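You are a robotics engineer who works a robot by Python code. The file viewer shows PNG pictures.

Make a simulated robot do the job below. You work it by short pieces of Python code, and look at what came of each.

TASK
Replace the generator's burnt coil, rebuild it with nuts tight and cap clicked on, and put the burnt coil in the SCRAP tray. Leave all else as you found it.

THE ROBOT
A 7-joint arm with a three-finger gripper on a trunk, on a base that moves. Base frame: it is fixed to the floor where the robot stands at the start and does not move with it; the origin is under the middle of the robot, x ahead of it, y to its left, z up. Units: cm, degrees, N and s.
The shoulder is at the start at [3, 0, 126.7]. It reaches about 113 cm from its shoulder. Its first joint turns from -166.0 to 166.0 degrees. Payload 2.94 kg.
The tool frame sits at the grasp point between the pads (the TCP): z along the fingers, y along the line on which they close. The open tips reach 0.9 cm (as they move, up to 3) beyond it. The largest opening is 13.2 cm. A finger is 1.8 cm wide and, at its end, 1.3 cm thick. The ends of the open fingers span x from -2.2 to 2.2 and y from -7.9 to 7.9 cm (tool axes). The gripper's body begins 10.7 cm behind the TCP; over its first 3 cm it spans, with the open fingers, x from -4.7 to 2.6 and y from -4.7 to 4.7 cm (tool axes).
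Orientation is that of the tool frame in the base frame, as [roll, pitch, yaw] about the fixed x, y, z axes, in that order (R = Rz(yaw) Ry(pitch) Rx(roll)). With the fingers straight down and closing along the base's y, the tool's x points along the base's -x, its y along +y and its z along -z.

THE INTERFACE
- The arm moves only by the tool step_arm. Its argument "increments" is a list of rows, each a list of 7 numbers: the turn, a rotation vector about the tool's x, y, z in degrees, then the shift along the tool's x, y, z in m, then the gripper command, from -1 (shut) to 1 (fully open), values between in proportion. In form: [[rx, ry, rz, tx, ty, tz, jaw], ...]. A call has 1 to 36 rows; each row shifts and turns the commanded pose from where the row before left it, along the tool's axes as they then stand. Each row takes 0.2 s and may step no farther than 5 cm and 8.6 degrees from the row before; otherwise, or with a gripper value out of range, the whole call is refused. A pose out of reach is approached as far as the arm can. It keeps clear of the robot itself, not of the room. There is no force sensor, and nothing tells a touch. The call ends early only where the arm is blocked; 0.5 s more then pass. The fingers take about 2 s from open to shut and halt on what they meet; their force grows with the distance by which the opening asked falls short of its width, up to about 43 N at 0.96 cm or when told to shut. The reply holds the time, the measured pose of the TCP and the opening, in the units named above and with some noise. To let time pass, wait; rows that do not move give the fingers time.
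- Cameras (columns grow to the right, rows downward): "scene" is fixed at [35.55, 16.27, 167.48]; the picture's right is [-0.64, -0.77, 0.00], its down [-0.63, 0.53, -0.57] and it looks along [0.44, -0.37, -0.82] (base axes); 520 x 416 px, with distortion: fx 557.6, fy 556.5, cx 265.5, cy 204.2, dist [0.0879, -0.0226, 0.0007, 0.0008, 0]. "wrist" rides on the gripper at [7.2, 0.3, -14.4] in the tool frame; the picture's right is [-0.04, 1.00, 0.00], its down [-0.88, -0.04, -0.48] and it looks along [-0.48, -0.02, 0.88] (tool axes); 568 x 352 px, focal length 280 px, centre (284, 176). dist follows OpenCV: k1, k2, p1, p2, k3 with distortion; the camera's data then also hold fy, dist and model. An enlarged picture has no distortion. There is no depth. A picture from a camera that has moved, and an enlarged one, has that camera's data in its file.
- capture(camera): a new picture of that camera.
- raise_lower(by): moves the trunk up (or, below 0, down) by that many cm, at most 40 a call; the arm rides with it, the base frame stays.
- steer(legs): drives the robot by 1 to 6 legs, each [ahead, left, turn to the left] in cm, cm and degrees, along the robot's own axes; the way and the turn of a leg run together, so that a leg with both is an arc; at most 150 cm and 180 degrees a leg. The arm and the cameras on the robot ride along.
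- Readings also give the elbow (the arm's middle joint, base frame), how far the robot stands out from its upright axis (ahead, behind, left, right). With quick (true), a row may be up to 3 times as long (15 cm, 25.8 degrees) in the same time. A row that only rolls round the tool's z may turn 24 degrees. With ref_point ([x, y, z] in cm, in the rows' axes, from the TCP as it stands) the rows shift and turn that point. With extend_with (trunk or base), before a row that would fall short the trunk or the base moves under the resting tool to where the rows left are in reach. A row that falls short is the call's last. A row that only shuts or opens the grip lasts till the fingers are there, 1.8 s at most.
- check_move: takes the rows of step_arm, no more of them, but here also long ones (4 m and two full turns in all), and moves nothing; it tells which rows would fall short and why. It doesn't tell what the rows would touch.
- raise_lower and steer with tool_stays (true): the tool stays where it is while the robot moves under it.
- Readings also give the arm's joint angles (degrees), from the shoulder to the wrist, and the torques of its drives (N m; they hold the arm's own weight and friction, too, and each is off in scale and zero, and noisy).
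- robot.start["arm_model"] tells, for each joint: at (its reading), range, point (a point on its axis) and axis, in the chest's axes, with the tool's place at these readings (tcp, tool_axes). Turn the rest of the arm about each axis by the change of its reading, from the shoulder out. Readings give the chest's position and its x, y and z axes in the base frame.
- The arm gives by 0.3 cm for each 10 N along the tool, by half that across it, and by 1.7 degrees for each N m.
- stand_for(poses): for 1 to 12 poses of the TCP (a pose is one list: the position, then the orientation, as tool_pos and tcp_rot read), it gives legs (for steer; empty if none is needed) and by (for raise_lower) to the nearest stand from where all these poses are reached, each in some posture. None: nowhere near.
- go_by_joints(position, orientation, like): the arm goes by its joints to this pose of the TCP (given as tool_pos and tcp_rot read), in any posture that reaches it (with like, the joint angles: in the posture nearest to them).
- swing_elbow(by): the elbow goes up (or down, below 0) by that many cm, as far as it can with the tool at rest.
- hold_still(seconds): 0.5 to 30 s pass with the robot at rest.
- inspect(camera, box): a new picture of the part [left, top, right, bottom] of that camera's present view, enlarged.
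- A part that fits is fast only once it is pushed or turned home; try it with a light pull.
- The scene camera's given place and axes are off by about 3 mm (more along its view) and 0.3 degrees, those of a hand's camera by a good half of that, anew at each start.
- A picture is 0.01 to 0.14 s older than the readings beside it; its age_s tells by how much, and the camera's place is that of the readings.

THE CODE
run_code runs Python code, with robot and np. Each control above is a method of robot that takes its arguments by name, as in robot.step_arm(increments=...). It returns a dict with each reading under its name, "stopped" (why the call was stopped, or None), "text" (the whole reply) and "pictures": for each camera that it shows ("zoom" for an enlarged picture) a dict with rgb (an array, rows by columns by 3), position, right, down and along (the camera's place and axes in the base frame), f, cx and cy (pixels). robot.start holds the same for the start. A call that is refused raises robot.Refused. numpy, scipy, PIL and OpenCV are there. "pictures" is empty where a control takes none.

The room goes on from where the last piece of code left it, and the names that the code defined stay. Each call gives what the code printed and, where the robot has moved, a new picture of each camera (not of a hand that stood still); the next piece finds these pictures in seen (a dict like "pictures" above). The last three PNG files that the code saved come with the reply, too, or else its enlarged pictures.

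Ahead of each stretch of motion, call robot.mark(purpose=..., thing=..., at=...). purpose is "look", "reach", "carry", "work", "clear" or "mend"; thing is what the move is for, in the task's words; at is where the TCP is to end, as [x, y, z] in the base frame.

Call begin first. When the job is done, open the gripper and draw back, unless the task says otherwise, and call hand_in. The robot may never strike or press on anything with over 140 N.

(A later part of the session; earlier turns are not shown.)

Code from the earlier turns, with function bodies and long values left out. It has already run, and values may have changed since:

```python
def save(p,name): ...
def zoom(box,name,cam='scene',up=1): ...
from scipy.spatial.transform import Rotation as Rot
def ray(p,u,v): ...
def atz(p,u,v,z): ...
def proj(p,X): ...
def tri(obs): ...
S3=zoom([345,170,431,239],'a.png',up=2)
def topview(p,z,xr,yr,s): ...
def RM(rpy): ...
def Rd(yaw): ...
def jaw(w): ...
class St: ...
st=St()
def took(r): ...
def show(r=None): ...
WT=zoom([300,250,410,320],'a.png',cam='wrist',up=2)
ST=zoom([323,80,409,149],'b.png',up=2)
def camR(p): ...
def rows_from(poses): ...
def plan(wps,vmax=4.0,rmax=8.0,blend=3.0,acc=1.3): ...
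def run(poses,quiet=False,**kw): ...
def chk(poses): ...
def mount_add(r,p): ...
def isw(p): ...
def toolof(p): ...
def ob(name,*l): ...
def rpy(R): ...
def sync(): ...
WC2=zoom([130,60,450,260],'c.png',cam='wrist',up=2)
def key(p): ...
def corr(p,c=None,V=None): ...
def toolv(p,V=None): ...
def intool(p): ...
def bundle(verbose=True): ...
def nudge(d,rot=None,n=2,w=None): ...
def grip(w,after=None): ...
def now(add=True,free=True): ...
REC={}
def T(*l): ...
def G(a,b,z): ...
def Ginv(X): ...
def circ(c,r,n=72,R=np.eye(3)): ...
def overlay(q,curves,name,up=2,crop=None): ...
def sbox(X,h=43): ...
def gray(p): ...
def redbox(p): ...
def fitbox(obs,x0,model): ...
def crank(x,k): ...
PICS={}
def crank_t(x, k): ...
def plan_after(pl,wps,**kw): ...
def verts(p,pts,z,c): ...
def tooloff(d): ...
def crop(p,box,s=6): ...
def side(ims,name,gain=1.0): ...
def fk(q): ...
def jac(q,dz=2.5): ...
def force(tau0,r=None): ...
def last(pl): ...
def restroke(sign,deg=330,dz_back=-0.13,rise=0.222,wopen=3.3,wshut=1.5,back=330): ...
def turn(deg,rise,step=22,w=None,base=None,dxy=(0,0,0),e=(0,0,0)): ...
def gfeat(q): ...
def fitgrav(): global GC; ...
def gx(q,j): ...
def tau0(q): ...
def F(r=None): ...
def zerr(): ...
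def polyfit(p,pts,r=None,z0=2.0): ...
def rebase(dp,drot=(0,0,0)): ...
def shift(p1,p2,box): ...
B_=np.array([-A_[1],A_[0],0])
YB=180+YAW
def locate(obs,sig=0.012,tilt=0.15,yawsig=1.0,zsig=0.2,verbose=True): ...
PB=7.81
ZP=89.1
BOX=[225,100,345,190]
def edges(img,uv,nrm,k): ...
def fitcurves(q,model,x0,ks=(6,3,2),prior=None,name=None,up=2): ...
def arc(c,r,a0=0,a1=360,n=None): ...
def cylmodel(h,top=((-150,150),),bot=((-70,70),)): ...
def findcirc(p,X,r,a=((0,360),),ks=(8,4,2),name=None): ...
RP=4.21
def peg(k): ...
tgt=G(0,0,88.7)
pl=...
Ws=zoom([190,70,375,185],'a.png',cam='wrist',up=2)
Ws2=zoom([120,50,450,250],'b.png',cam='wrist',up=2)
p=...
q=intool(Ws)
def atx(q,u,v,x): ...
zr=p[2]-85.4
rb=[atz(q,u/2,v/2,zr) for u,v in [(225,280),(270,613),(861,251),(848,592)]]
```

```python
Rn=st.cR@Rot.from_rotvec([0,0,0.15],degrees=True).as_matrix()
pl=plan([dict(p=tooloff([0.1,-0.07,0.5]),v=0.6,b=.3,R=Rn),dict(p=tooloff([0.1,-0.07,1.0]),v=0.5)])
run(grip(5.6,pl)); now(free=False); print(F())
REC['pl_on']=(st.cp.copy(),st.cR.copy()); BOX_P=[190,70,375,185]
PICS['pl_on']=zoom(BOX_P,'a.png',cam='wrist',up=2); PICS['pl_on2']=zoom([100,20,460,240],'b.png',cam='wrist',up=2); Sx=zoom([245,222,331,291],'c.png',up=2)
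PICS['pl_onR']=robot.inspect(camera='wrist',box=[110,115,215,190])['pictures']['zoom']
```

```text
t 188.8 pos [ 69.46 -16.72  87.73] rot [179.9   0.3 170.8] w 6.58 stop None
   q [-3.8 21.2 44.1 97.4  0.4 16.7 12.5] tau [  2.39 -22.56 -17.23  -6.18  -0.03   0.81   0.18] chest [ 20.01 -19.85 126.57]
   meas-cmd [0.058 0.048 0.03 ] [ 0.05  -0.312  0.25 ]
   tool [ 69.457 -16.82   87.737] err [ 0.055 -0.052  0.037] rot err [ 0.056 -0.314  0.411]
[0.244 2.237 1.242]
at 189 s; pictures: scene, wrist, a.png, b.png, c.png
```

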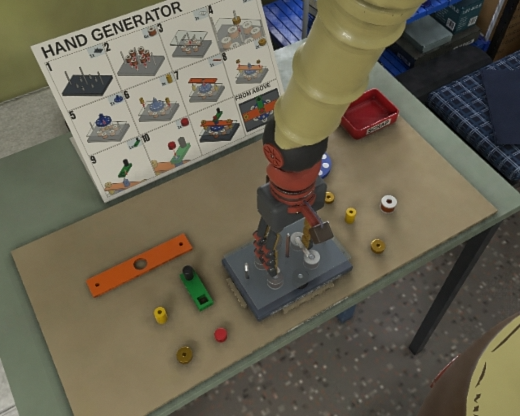

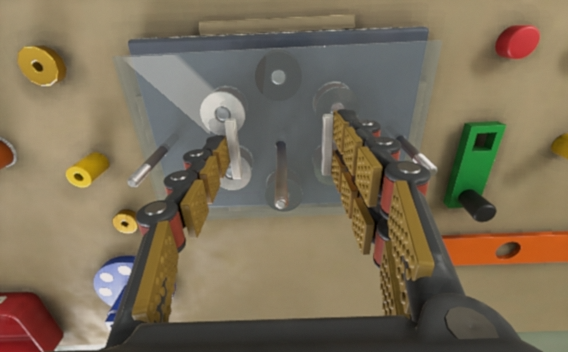

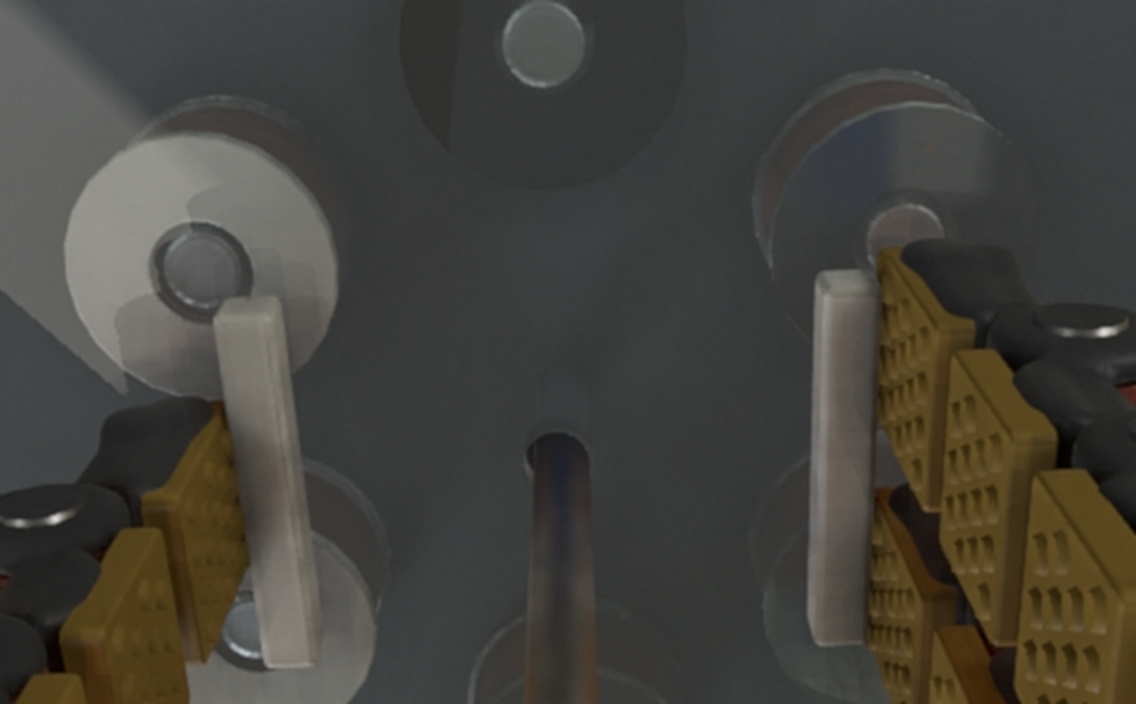

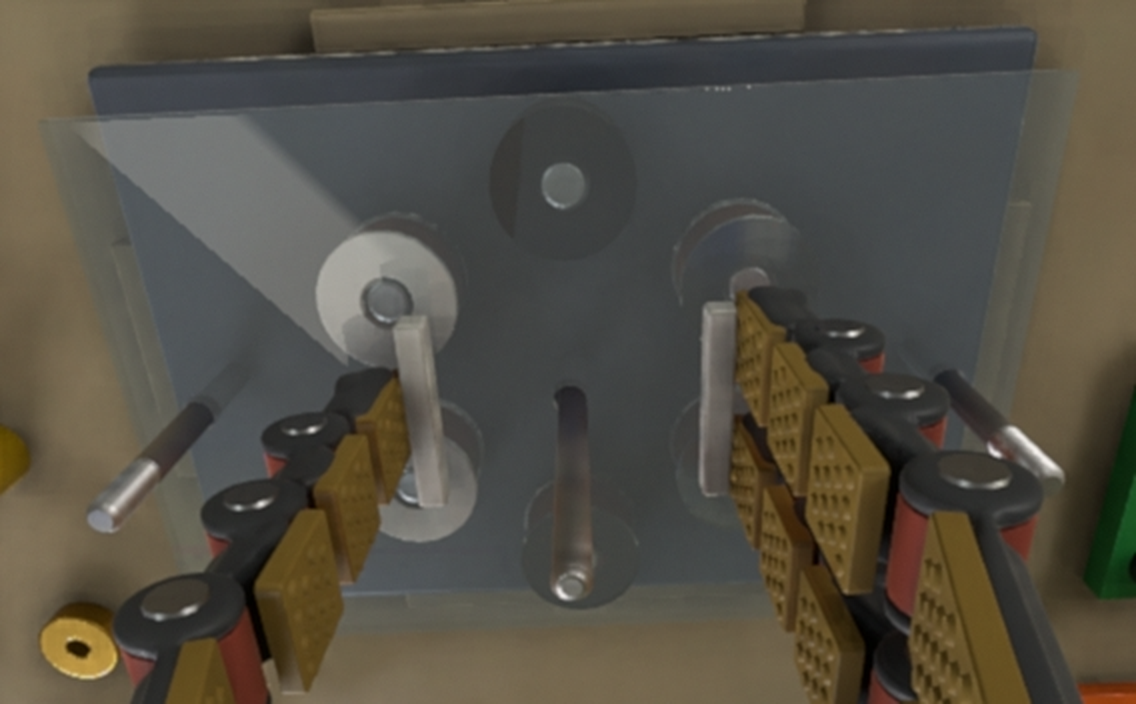

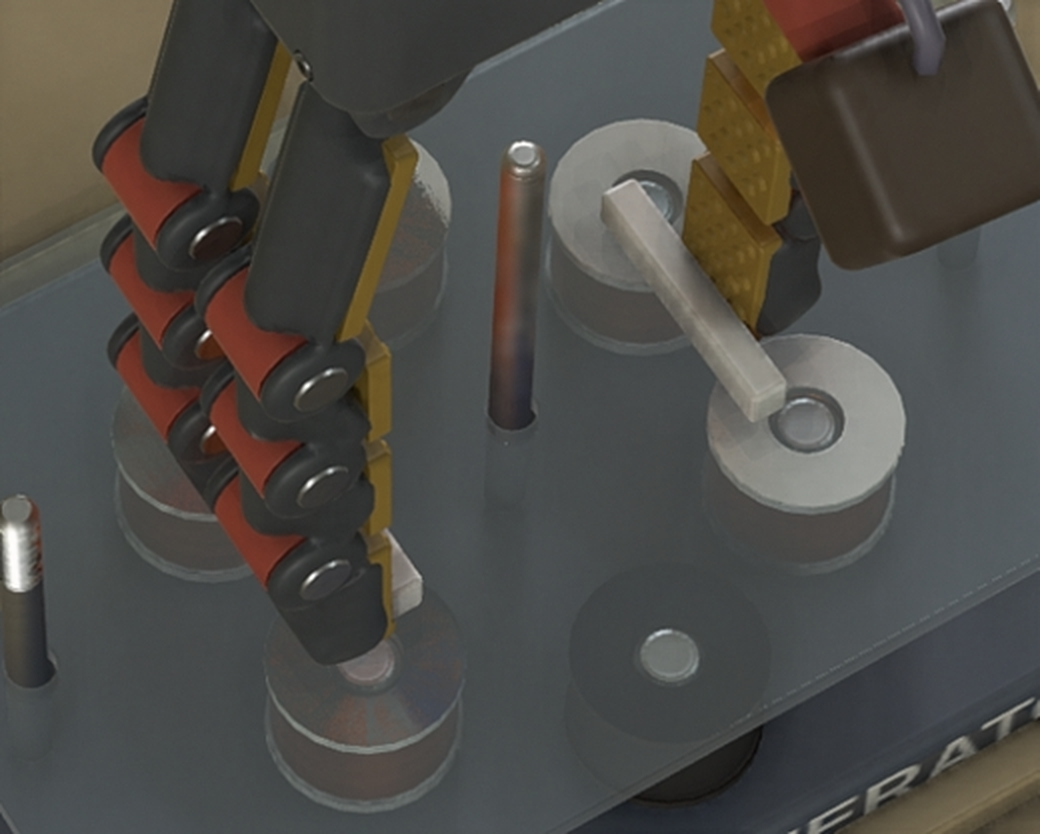

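```python
p,R=locate([(PICS['pl_on'],201,271,peg('FR')),(PICS['pl_on'],543,44,peg('F')),(PICS['pl_on2'],570,585,(0,0,91.65)),(PICS['pl_on2'],101,519,(0,-PB,ZP))])
zoff=p[2]-84.52; print('plate bottom below TCP',zoff)
tgt=G(15.5,0,80.9+zoff)
robot.mark(purpose='carry',thing='clear plate',at=list(tgt))
s=st.cp+B_*0.08
pl=plan([dict(p=s+[0,0,0.4],v=0.4,b=.1),dict(p=s+[0,0,7.4],v=1.1,b=.2),dict(p=s+[0,0,9.3],v=2.2,b=1.5),dict(p=G(15.5,0,96),R=Rd(YB),b=4),dict(p=tgt+[0,0,1.4],v=3),dict(p=tgt,v=0.5)]); chk(pl)
print(np.array([[*Ginv(p[0]),rpy(p[1])[2]] for p in pl]))
run(pl); now(free=False); print(F())
PICS['pl_dn']=zoom([100,20,460,240],'a.png',cam='wrist',up=2); S13=zoom([245,222,331,291],'c.png',up=2); Sx=zoom(sbox(tgt-[0,0,3],70),'b.png',up=2)
```

```text
tool in generator [ 0.044 -0.029 87.748] [ 179.946   -0.164 -179.889] corr [ 0.081  0.084  0.011 -0.054  0.465 -0.15 ] res [ 0.001 -0.013 -0.027 -0.007  0.012  0.036  0.014 -0.014]
plate bottom below TCP 3.228422999124618
20 every row is in reach
[[ -0.1     0.003  88.081 170.55 ]
 [ -0.1     0.01   88.936 170.55 ]
 [ -0.1     0.01   90.014 170.55 ]
 [ -0.1     0.01   91.092 170.55 ]
 [ -0.1     0.01   92.17  170.55 ]
 [ -0.1     0.01   93.247 170.55 ]
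 [ -0.1     0.01   94.325 170.55 ]
 [ -0.1     0.01   95.452 170.55 ]
 [  0.726   0.009  96.943 170.558]
 [  3.841   0.007  96.747 170.588]
 [  7.74    0.005  96.497 170.625]
 [ 11.651   0.002  96.245 170.663]
 [ 14.686   0.001  94.849 170.7  ]
 [ 15.5     0.     92.079 170.7  ]
 [ 15.5    -0.     89.14  170.7  ]
 [ 15.5    -0.     86.724 170.7  ]
 [ 15.5    -0.     85.553 170.7  ]
 [ 15.5    -0.     85.061 170.7  ]
 [ 15.5    -0.     84.571 170.7  ]
 [ 15.5    -0.     84.128 170.7  ]]
t 193.2 pos [ 84.96 -19.23  84.29] rot [179.9   0.3 170.8] w 6.58 stop None
   q [-0.7 40.7 34.8 74.5  0.2 29.4  9.6] tau [  1.7  -30.63 -21.43  -9.97   0.21   0.69   0.08] chest [ 20.29 -19.83 126.69]
   meas-cmd [ 0.151 -0.01   0.162] [ 0.05  -0.312  0.1  ]
   tool [ 84.875 -19.171  84.16 ] err [0.066 0.049 0.032] rot err [ 0.113 -0.348  0.219]
[-0.206 -0.285 -0.15 ]
at 193 s; pictures: scene, wrist, a.png, c.png, b.png
```

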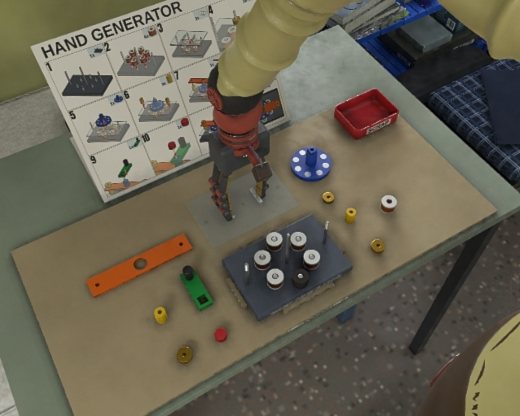

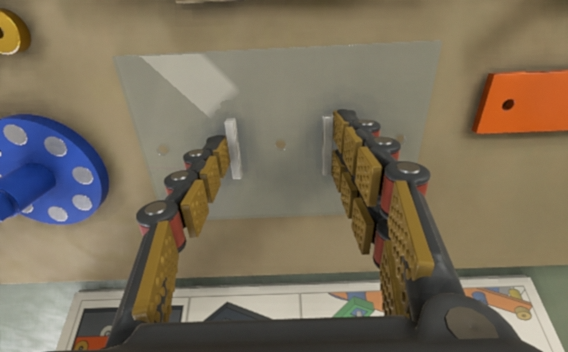

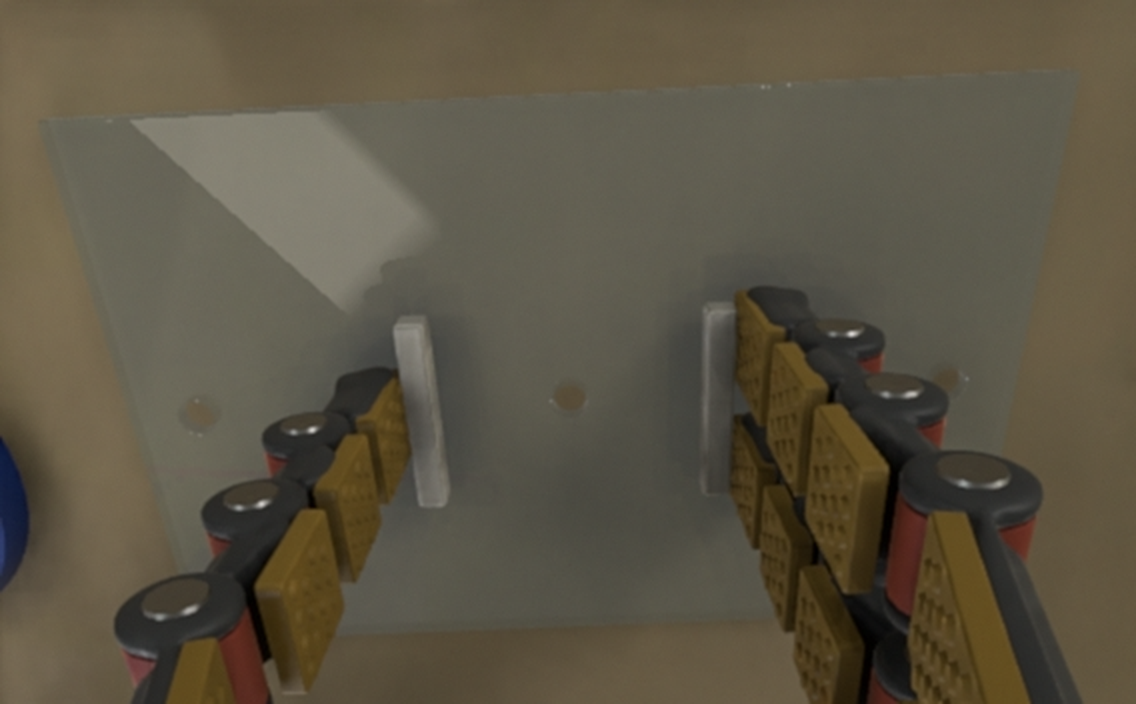

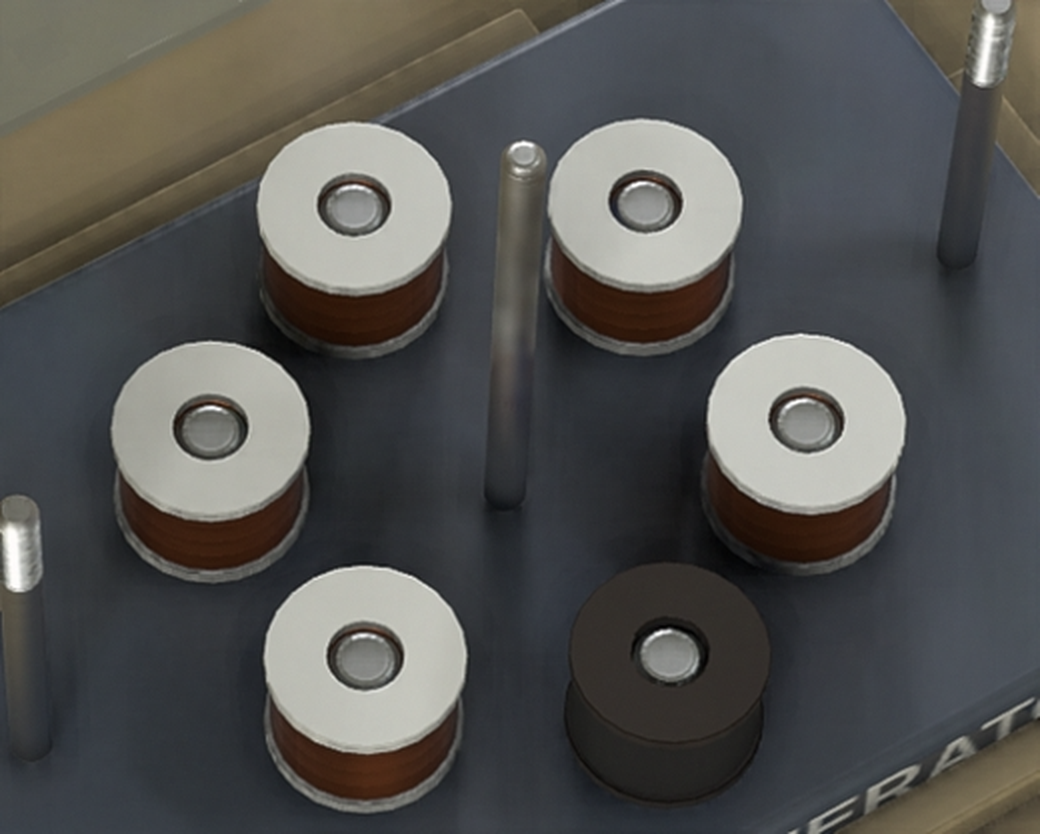

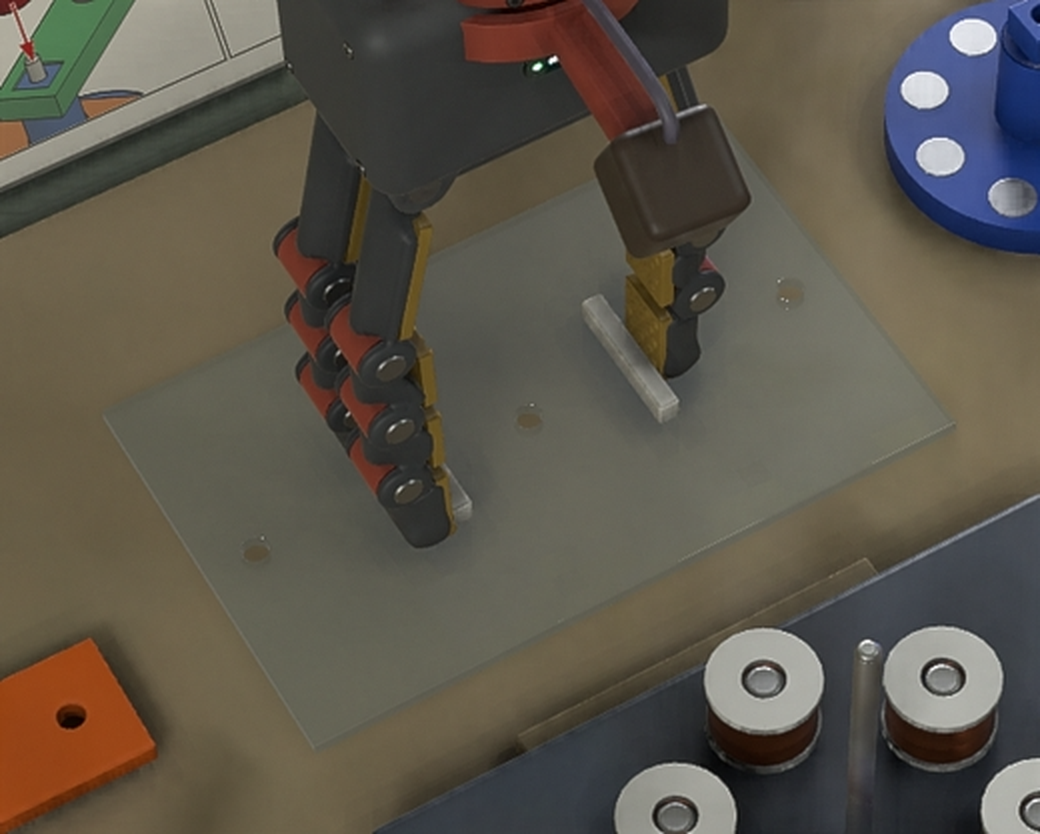

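```python
q=intool(WC2)
for c,o in [((338,320),(294,340)),((298,398),(245,420)),((240,508),(175,535))]:
    print(atx(q,*c,0.95),atx(q,*o,0.8))
q=intool(PICS['pl_dn'])
print('holes',[atz(q,u/2,v/2,3.05) for u,v in [(200,412),(570,397),(947,380)]])
PICS['pl_dn_c']=zoom([245,115,320,170],'a.png',cam='wrist',up=2); PICS['pl_dn_R']=zoom([130,120,205,175],'b.png',cam='wrist',up=2)
robot.mark(purpose='clear',thing='clear plate',at=list(st.cp+[0,0,4]))
run(grip(7.6,nudge([0,0,0.1],n=1)),quiet=True); now(); print(F())
REC['pl_off']=(st.cp.copy(),st.cR.copy()); PICS['pl_rel']=zoom([100,20,460,240],'c.png',cam='wrist',up=2)
```

```text
[ 0.95  -3.08   0.284] [ 0.8   -3.726 -0.086]
[ 0.95  -3.15  -2.345] [ 0.8   -3.824 -2.631]
[ 0.95  -3.238 -4.958] [ 0.8   -3.918 -5.218]
holes [array([ 0.093, -7.778,  3.05 ]), array([ 0.084, -0.002,  3.05 ]), array([0.113, 7.825, 3.05 ])]
   tool [ 85.052 -19.085  84.051] err [0.243 0.135 0.023] rot err [-0.005 -0.33   0.267]
[-0.105  0.646  0.372]
at 194 s; pictures: scene, wrist, a.png, b.png, c.png
```

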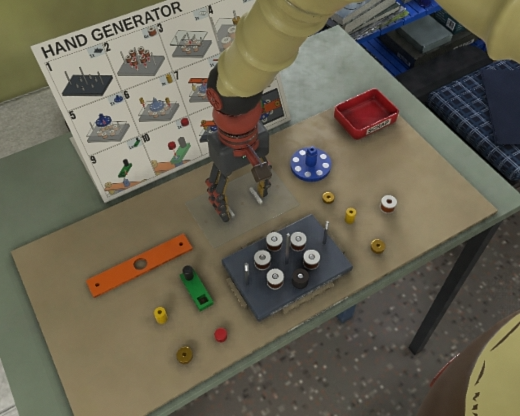

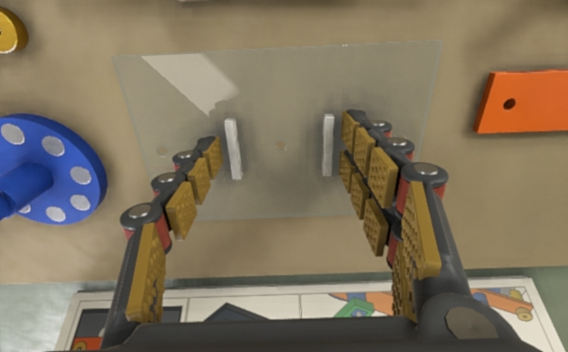

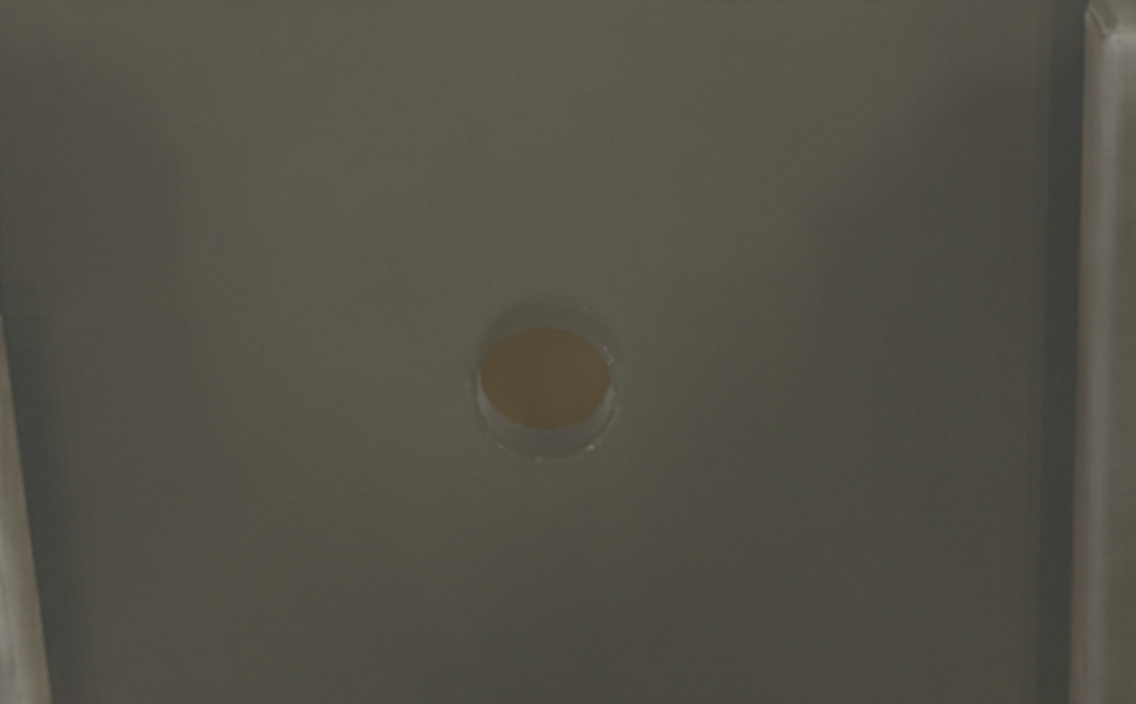

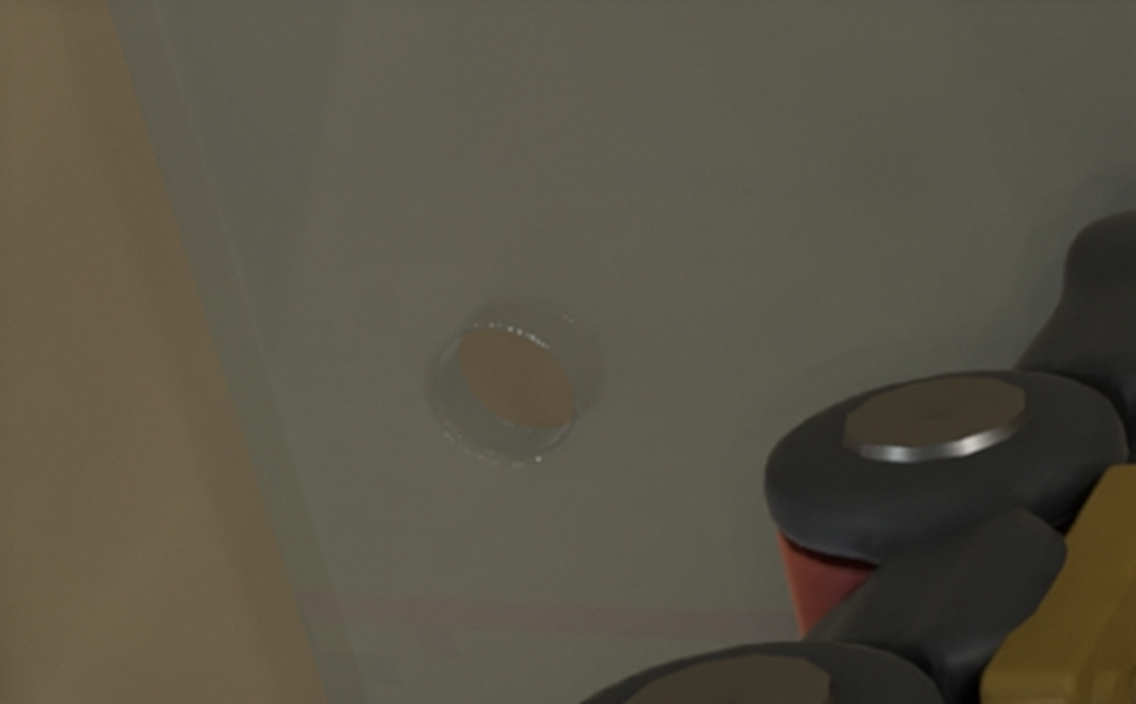

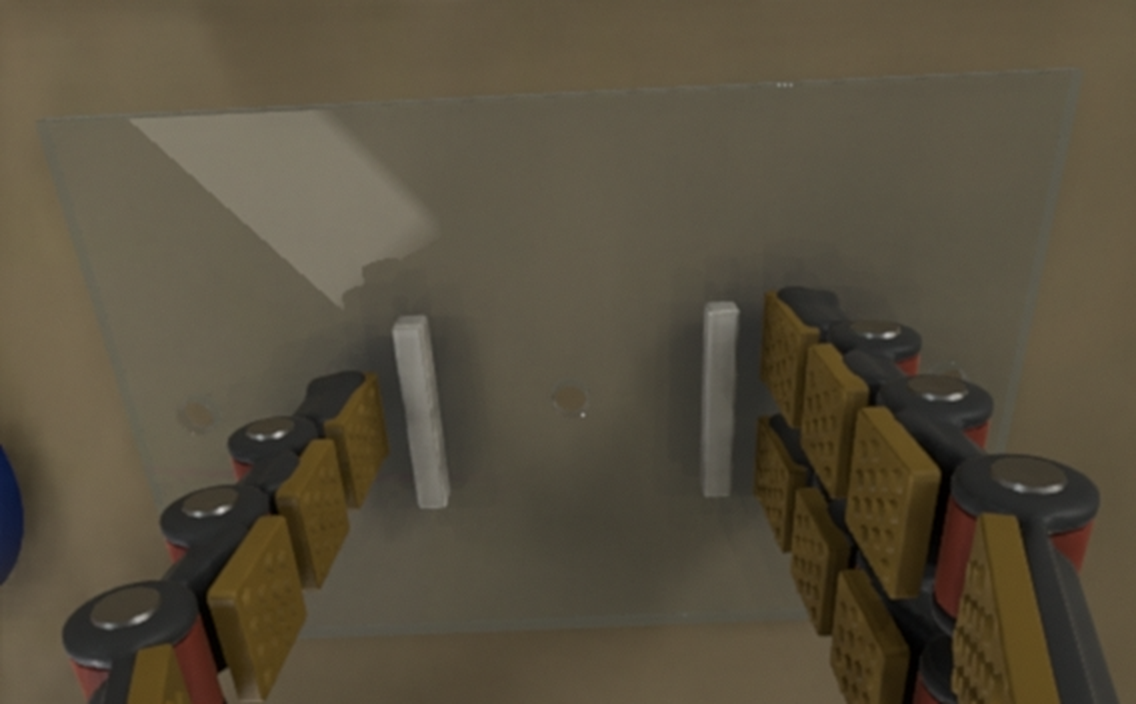

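```python
rebase(np.array([0.05,0.03,0.04]),(0.05,-0.15,0.15))
YC=YB+90-21; Rcoil=Rd(YC); cf=G(-RP,0,0)
off=Rcoil@[0.08,0.08,0]
robot.mark(purpose='reach',thing='burnt coil',at=list(cf+[0,0,86]))
pl=plan([dict(p=st.cp+[0,0,2.5],b=1),dict(p=G(12,0,96),b=5,R=Rd(YB+12),w=3.5),dict(p=cf+off+[0,0,97.5],R=Rd(YC-5),b=2.2),dict(p=cf+off+[0,0,94.5],R=Rcoil,v=2,b=.5),dict(p=cf+off+[0,0,88.1],v=2)],rmax=8.5)
print(np.array([[*Ginv(p[0]),rpy(p[1])[2],p[2]] for p in pl]))
run(pl); now(); print(F())
Ws=zoom([170,50,380,220],'a.png',cam='wrist',up=2); Sx=zoom([245,222,331,291],'c.png',up=2)
```

```text
[[  15.544    0.038   85.011  170.85     7.6  ]
 [  15.293    0.035   87.214  171.663    3.5  ]
 [  14.068    0.022   90.497  175.786    3.5  ]
 [  12.213    0.007   93.989 -179.228    3.5  ]
 [   9.934   -0.004   95.706 -171.814    3.5  ]
 [   7.614   -0.012   96.387 -163.356    3.5  ]
 [   4.972   -0.02    96.646 -154.898    3.5  ]
 [   2.319   -0.027   96.89  -146.44     3.5  ]
 [  -0.335   -0.035   97.134 -137.982    3.5  ]
 [  -2.87    -0.042   97.367 -129.899    3.5  ]
 [  -4.193   -0.046   96.719 -124.217    3.5  ]
 [  -4.313   -0.046   94.744 -120.707    3.5  ]
 [  -4.313   -0.046   92.754 -120.3      3.5  ]
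 [  -4.313   -0.046   90.764 -120.3      3.5  ]
 [  -4.313   -0.046   88.893 -120.3      3.5  ]
 [  -4.313   -0.046   88.1   -120.3      3.5  ]]
t 197.8 pos [ 65.06 -15.82  88.11] rot [-179.9    0.1 -120.3] w 3.42 stop None
   q [ -5.3  16.7  47.  102.4   0.3  13.5 -54.7] tau [  2.11 -20.66 -17.21  -5.97   0.2    0.66   0.19] chest [ 20.13 -19.89 126.59]
   meas-cmd [-0.188  0.243  0.01 ] [ 0.036 -0.137 -0.   ]
   tool [ 65.12  -16.041  88.093] err [-0.128  0.022 -0.007] rot err [-0.05  -0.128 -0.021]
[-0.117 -0.313  0.573]
at 198 s; pictures: scene, wrist, a.png, c.png
```

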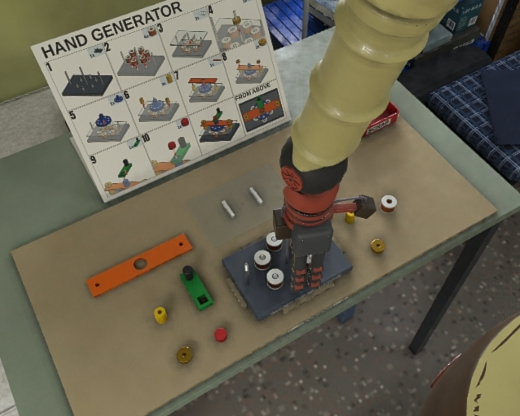

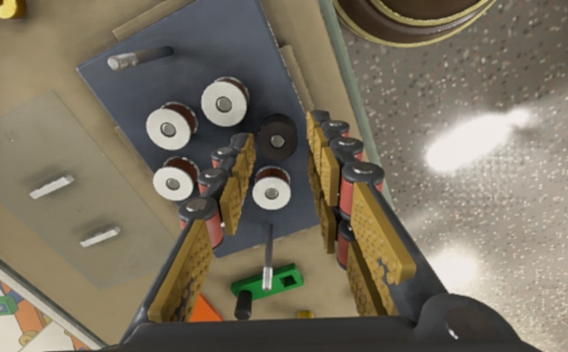

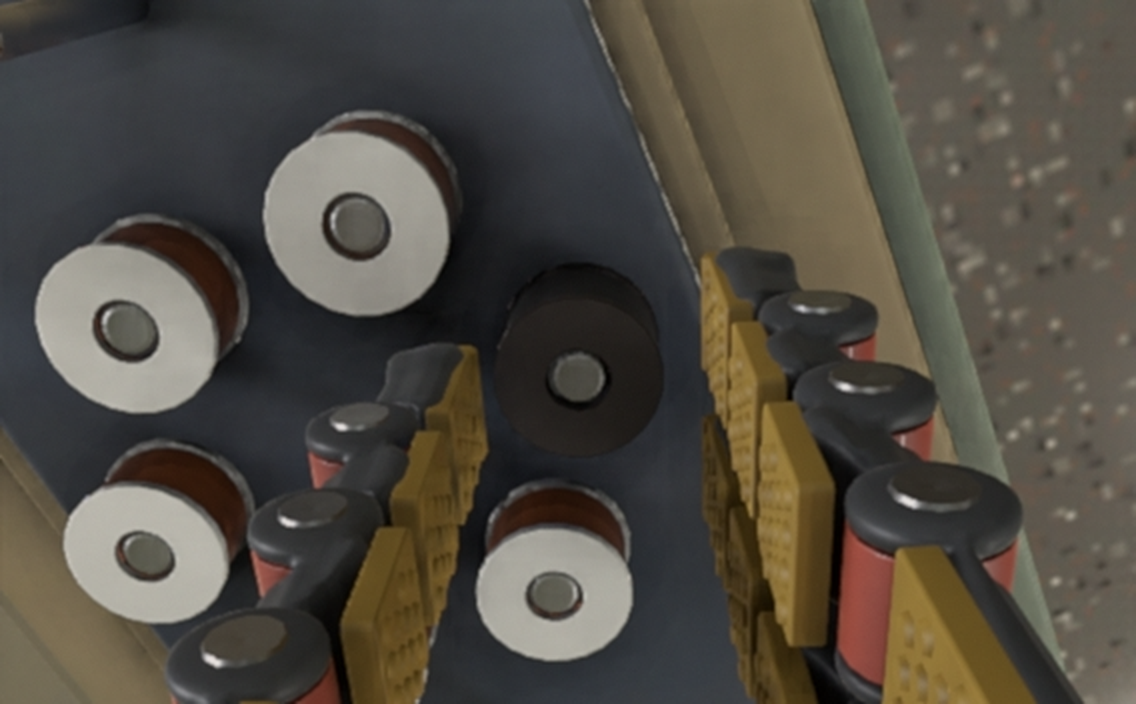

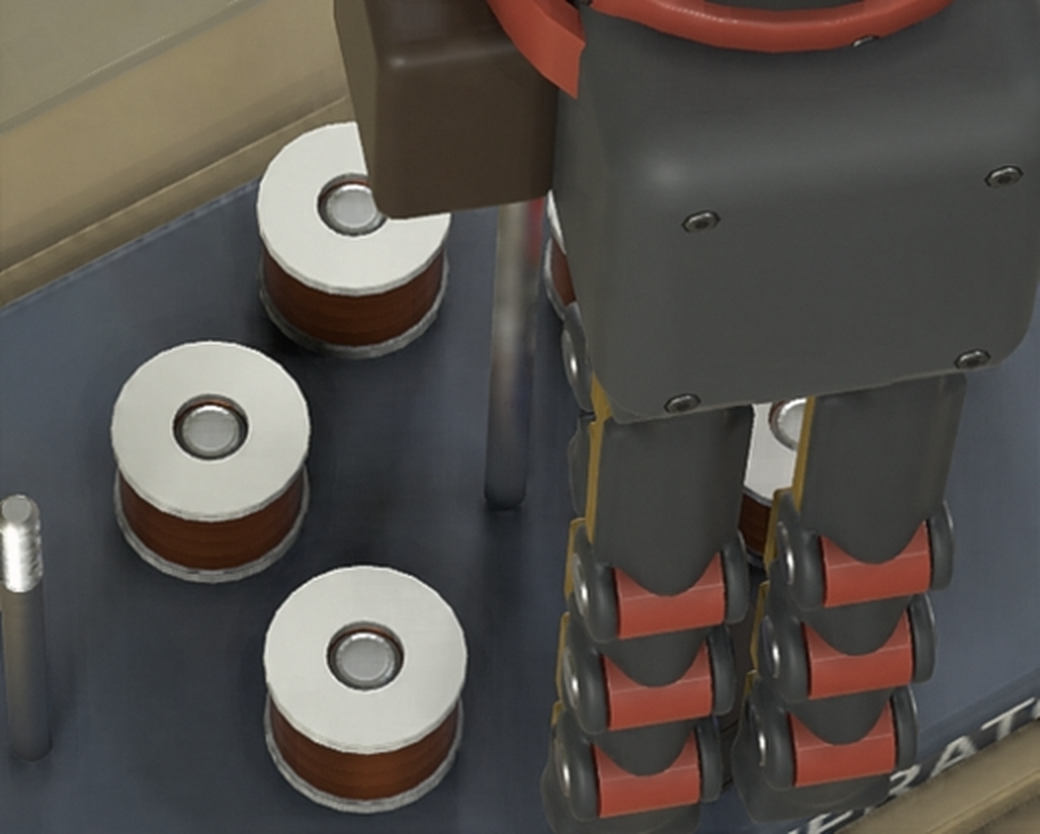

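```python
p,R=locate([(Ws,578,378,peg('F')),(Ws,358,226,peg('FR')),(Ws,129,329,peg('BR')),(Ws,148,554,peg('B')),(Ws,554,594,peg('FL'))])
ct=R.T@(np.array([-RP,0,84.52])-p); print('coil top in tool',ct,atz(intool(Ws),579/2,377/2,ct[2]+.23))
TR=[T((ST,*a),(WT,*b))[0] for a,b in [((625,106),(228,582)),((155,315),(783,610)),((912,375),(307,290)),((420,612),(890,330))]]; print([Ginv(x) for x in TR]); TC=np.mean(TR,0); print(TC,Ginv(TC))
d=ct-[0,0.04,1.55]
pl=plan([dict(p=tooloff([d[0],d[1],0.35]),v=0.5,b=.15),dict(p=tooloff(d),v=0.8)])
run(grip(2.0,pl)); now(free=False); print(F())
REC['coil_on']=(st.cp.copy(),st.cR.copy()); BOX_C=[170,50,380,220]
PICS['coil_on']=zoom(BOX_C,'a.png',cam='wrist',up=2); Sx=zoom([245,222,331,291],'c.png',up=2)
```

```text
tool in generator [-4.427  0.093 88.077] [-179.785   -0.056 -110.93 ] corr [ 0.016  0.138 -0.016 -0.101 -0.046  0.091] res [ 0.007  0.005  0.002  0.001 -0.001  0.01  -0.008 -0.005  0.002 -0.012]
coil top in tool [ 0.006 -0.223  3.558] [ 0.028 -0.211  3.788]
[array([ 25.672, -37.954,  83.904]), array([ 25.194, -27.521,  84.239]), array([ 17.761, -38.058,  84.022]), array([ 17.633, -27.626,  84.012])]
[ 85.495 -52.558  84.044] [ 21.565 -32.79   84.044]
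t 199.9 pos [ 65.32 -16.24  86.04] rot [-180.     0.  -120.3] w 2.58 stop None
   q [ -5.   19.4  47.8 100.5   0.4  12.1 -55.1] tau [  2.88 -21.61 -18.31  -7.06   0.2    0.39   0.16] chest [ 20.13 -19.89 126.58]
   meas-cmd [-0.152 -0.039 -0.052] [-0. -0.  0.]
   tool [ 65.456 -16.255  85.997] err [-0.016 -0.054 -0.095] rot err [-0.003  0.043 -0.109]
[-1.212 -0.108 -0.546]
at 200 s; pictures: scene, wrist, a.png, c.png
```

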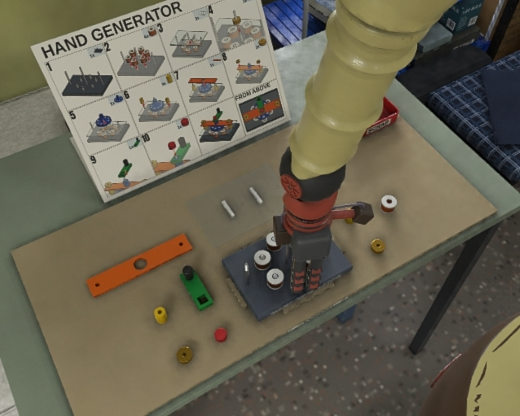

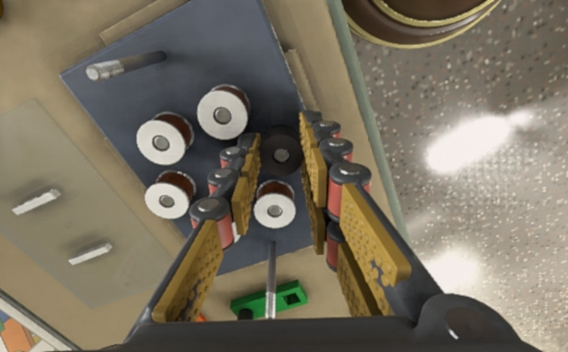

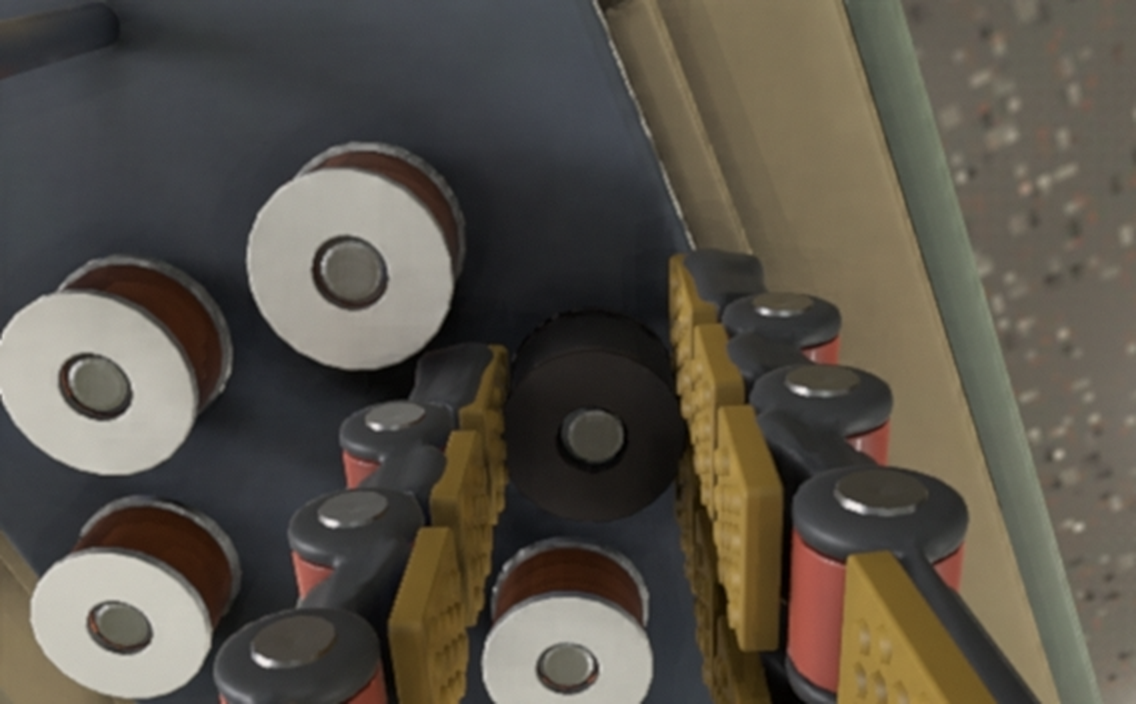

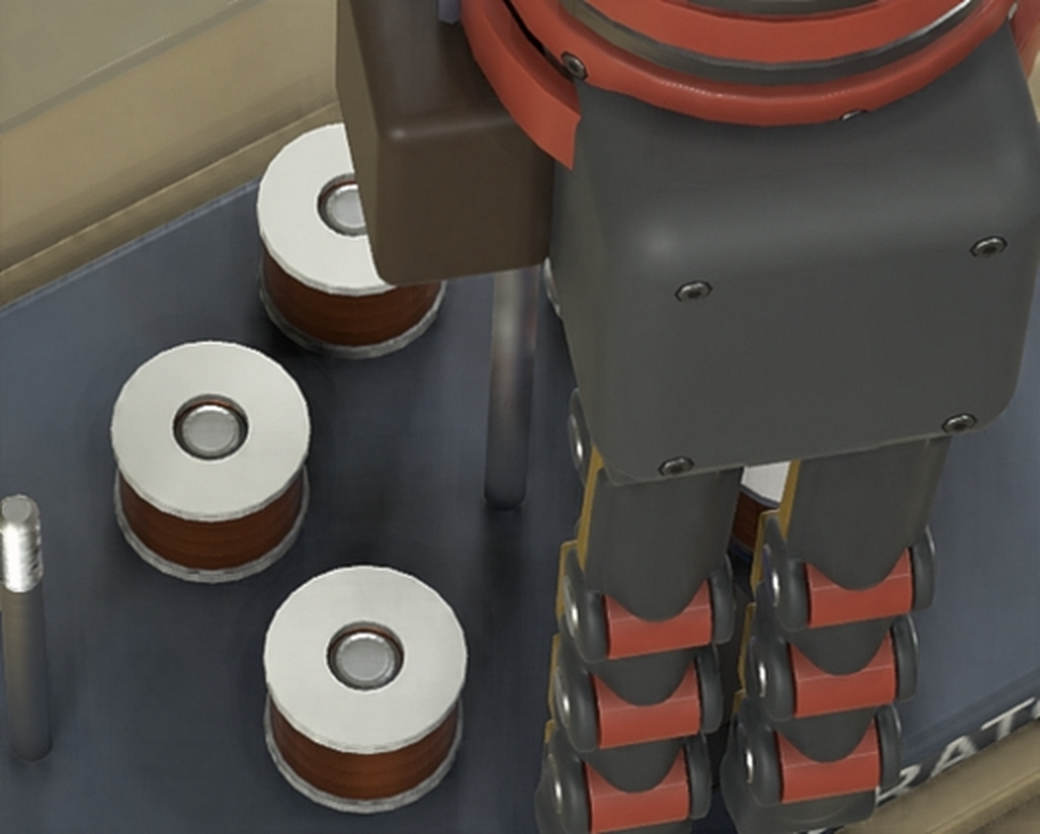

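```python
tgt=np.array([TC[0],TC[1],84.75])
robot.mark(purpose='carry',thing='burnt coil',at=list(tgt))
pl=plan([dict(p=st.cp+[0,0,2.4],v=0.9,b=.3),dict(p=G(-4.6,-0.8,96),v=3,b=2.5),dict(p=[TC[0],TC[1],95],R=Rd(182),b=5),dict(p=tgt+[0,0,4],R=Rd(178),v=3,b=.3),dict(p=tgt+[0,0,1.2],v=1.6),dict(p=tgt,v=0.5)],rmax=8.5); chk(pl)
print(np.array([[*Ginv(p[0]),rpy(p[1])[2]] for p in pl]))
run(pl); now(free=False); print(F())
Wx=zoom([150,50,420,250],'a.png',cam='wrist',up=2); S14=zoom([245,222,331,291],'c.png',up=2)
```

```text
23 every row is in reach
[[  -4.07    -0.146   86.842 -120.3  ]
 [  -4.07    -0.146   87.73  -120.3  ]
 [  -4.082   -0.16    88.63  -120.3  ]
 [  -4.199   -0.305   90.319 -120.3  ]
 [  -4.396   -0.548   93.106 -120.3  ]
 [  -3.909   -1.592   95.67  -121.348]
 [  -1.609   -4.457   95.886 -126.896]
 [   0.889   -7.511   95.79  -132.404]
 [   3.387  -10.565   95.695 -137.912]
 [   5.884  -13.618   95.599 -143.421]
 [   8.382  -16.672   95.504 -148.929]
 [  10.88   -19.726   95.408 -154.437]
 [  13.378  -22.78    95.313 -159.945]
 [  15.875  -25.834   95.217 -165.453]
 [  18.373  -28.887   95.122 -170.962]
 [  20.71   -31.744   94.666 -176.627]
 [  21.561  -32.785   92.149 -179.821]
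 [  21.565  -32.79    89.489  178.473]
 [  21.565  -32.79    87.808  178.   ]
 [  21.565  -32.79    86.324  178.   ]
 [  21.565  -32.79    85.689  178.   ]
 [  21.565  -32.79    85.196  178.   ]
 [  21.565  -32.79    84.75   178.   ]]
t 205.0 pos [ 85.5  -52.74  84.82] rot [179.8   0.2 178.1] w 2.58 stop None
   q [ 27.7  51.4  27.6  60.5   0.6  40.2 -26.3] tau [  1.16 -34.1  -22.57 -10.87   0.05   0.68   0.18] chest [ 20.27 -20.39 126.58]
   meas-cmd [ 0.005 -0.182  0.07 ] [ 0.193 -0.207  0.1  ]
   tool [ 85.371 -52.69   84.689] err [-0.124 -0.132 -0.061] rot err [ 0.28  -0.171  0.157]
[0.098 0.548 1.287]
at 205 s; pictures: scene, wrist, a.png, c.png
```

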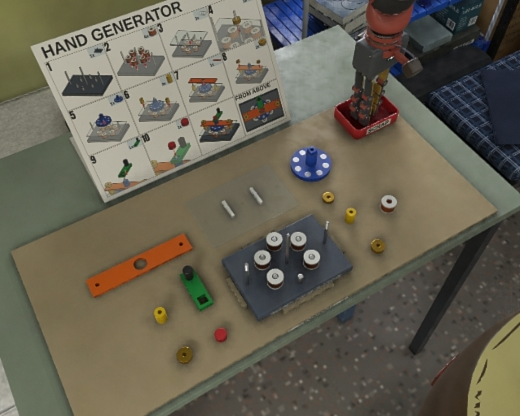

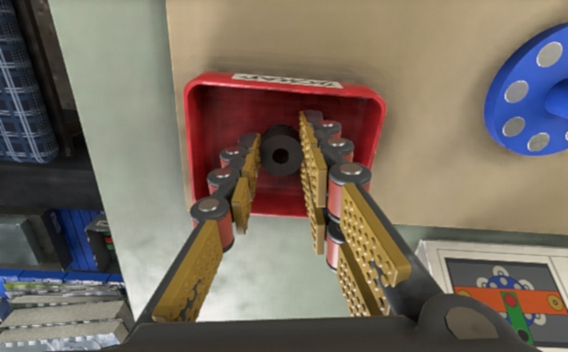

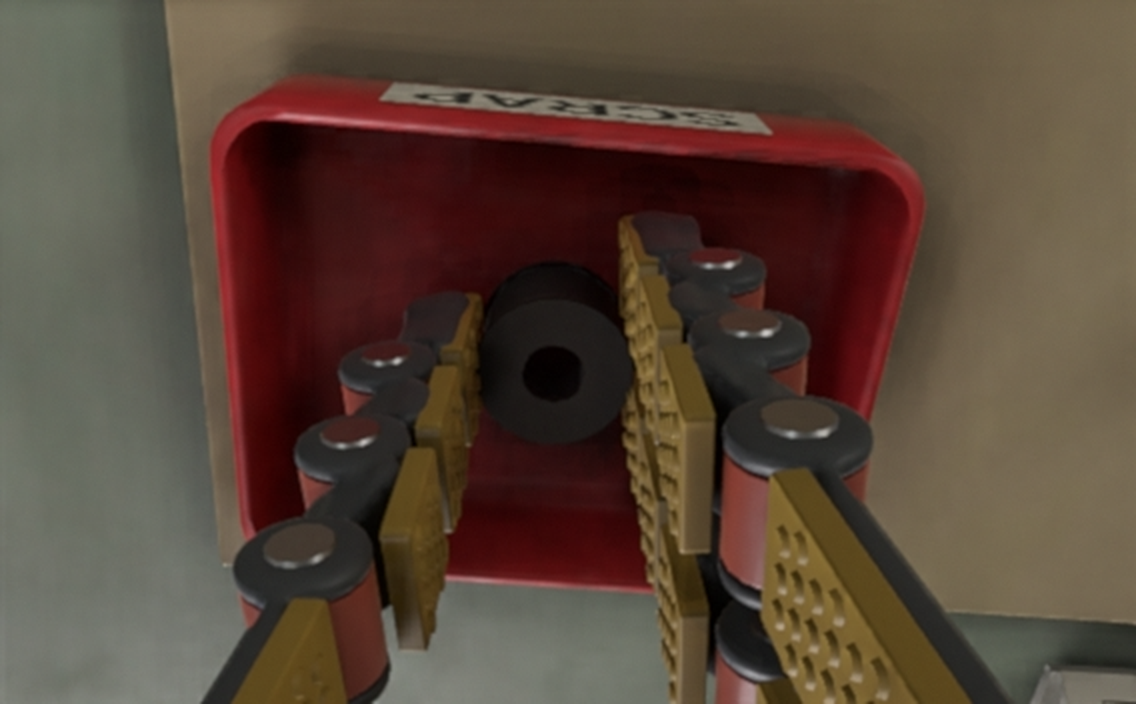

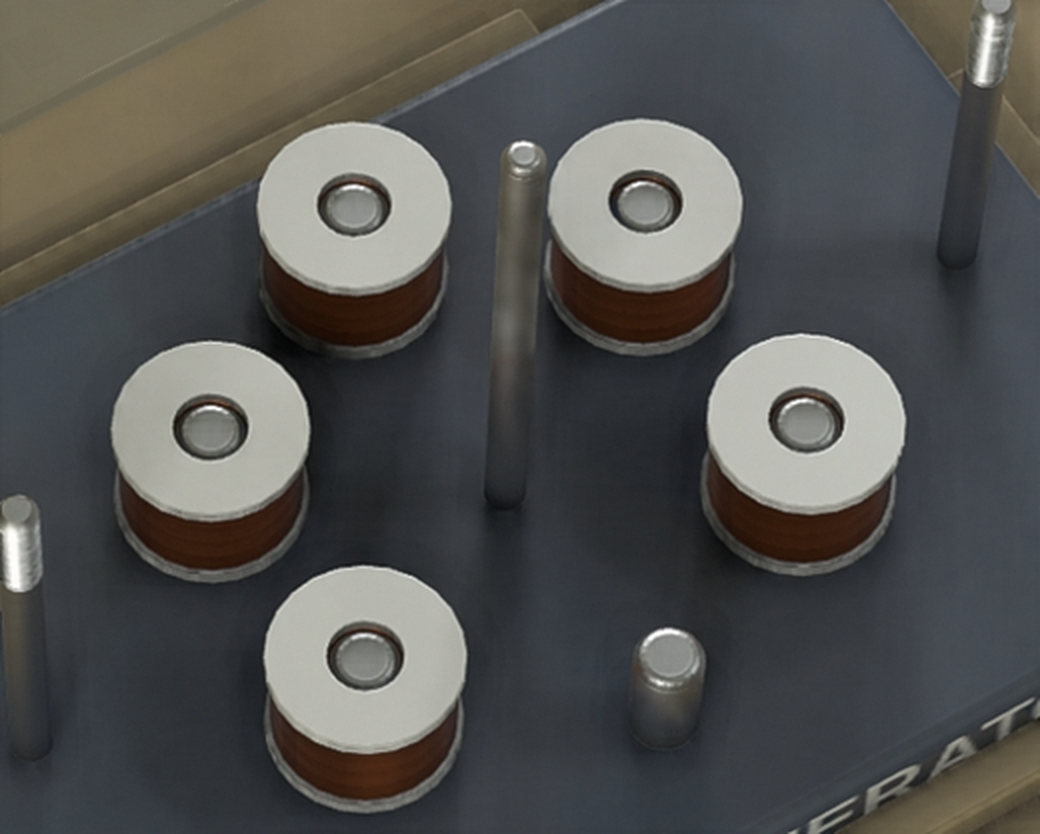

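```python
robot.mark(purpose='clear',thing='burnt coil',at=list(st.cp+[0,0,5]))
run(grip(3.9,nudge([0,0,0.05],n=1)),quiet=True); now()
Wx=zoom([150,50,420,250],'b.png',cam='wrist',up=1)
sp=atz(corr(S3),537/2,378/2,82.95); print(sp)
tgt=np.array([sp[0],sp[1],84.55])
robot.mark(purpose='reach',thing='spare coil',at=list(tgt))
pl=plan([dict(p=st.cp+[0,0,3.6],v=2,b=.5),dict(p=st.cp+[0,0,6.5],b=2.5),dict(p=tgt+[0,0,6],R=Rd(YC-4),b=3.5),dict(p=tgt+[0,0,2],R=Rcoil,v=2.5,b=.3),dict(p=tgt,v=1.0)],rmax=8.5)
print(np.array([[*Ginv(p[0]),rpy(p[1])[2]] for p in pl]))
run(pl); now()
Ws=zoom(BOX,'a.png',cam='wrist',up=2); Sx=zoom([323,80,409,149],'c.png',up=1)
```

```text
tool [ 85.508 -52.705  84.743] err [ 0.013 -0.146  0.043] rot err [ 0.237 -0.121  0.128]
[ 66.888 -39.544  82.95 ]
[[  21.565  -32.79    85.595  178.   ]
 [  21.565  -32.79    87.449  178.   ]
 [  21.565  -32.79    89.569  178.   ]
 [  20.16   -32.114   91.155 -178.038]
 [  17.25   -30.716   91.063 -169.836]
 [  14.34   -29.317   90.971 -161.632]
 [  11.431  -27.919   90.878 -153.428]
 [   8.521  -26.52    90.786 -145.224]
 [   5.611  -25.122   90.693 -137.02 ]
 [   2.784  -23.763   90.601 -129.044]
 [   1.277  -23.039   89.615 -123.557]
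 [   1.099  -22.953   87.416 -121.166]
 [   1.099  -22.953   86.202 -120.3  ]
 [   1.099  -22.953   85.237 -120.3  ]
 [   1.099  -22.953   84.55  -120.3  ]]
t 210.7 pos [ 66.89 -39.43  84.73] rot [-179.8    0.  -120.3] w 3.94 stop None
   q [ 23.8  28.   41.   95.6   0.3  14.8 -83.8] tau [  1.94 -24.21 -16.87  -5.58   0.18   0.84   0.17] chest [ 20.02 -20.13 126.64]
   meas-cmd [0.002 0.114 0.18 ] [-0.101 -0.173  0.   ]
   tool [ 66.89  -39.6    84.536] err [ 0.002 -0.056 -0.014] rot err [-0.111 -0.262 -0.076]
at 211 s; pictures: scene, wrist, b.png, a.png, c.png
```

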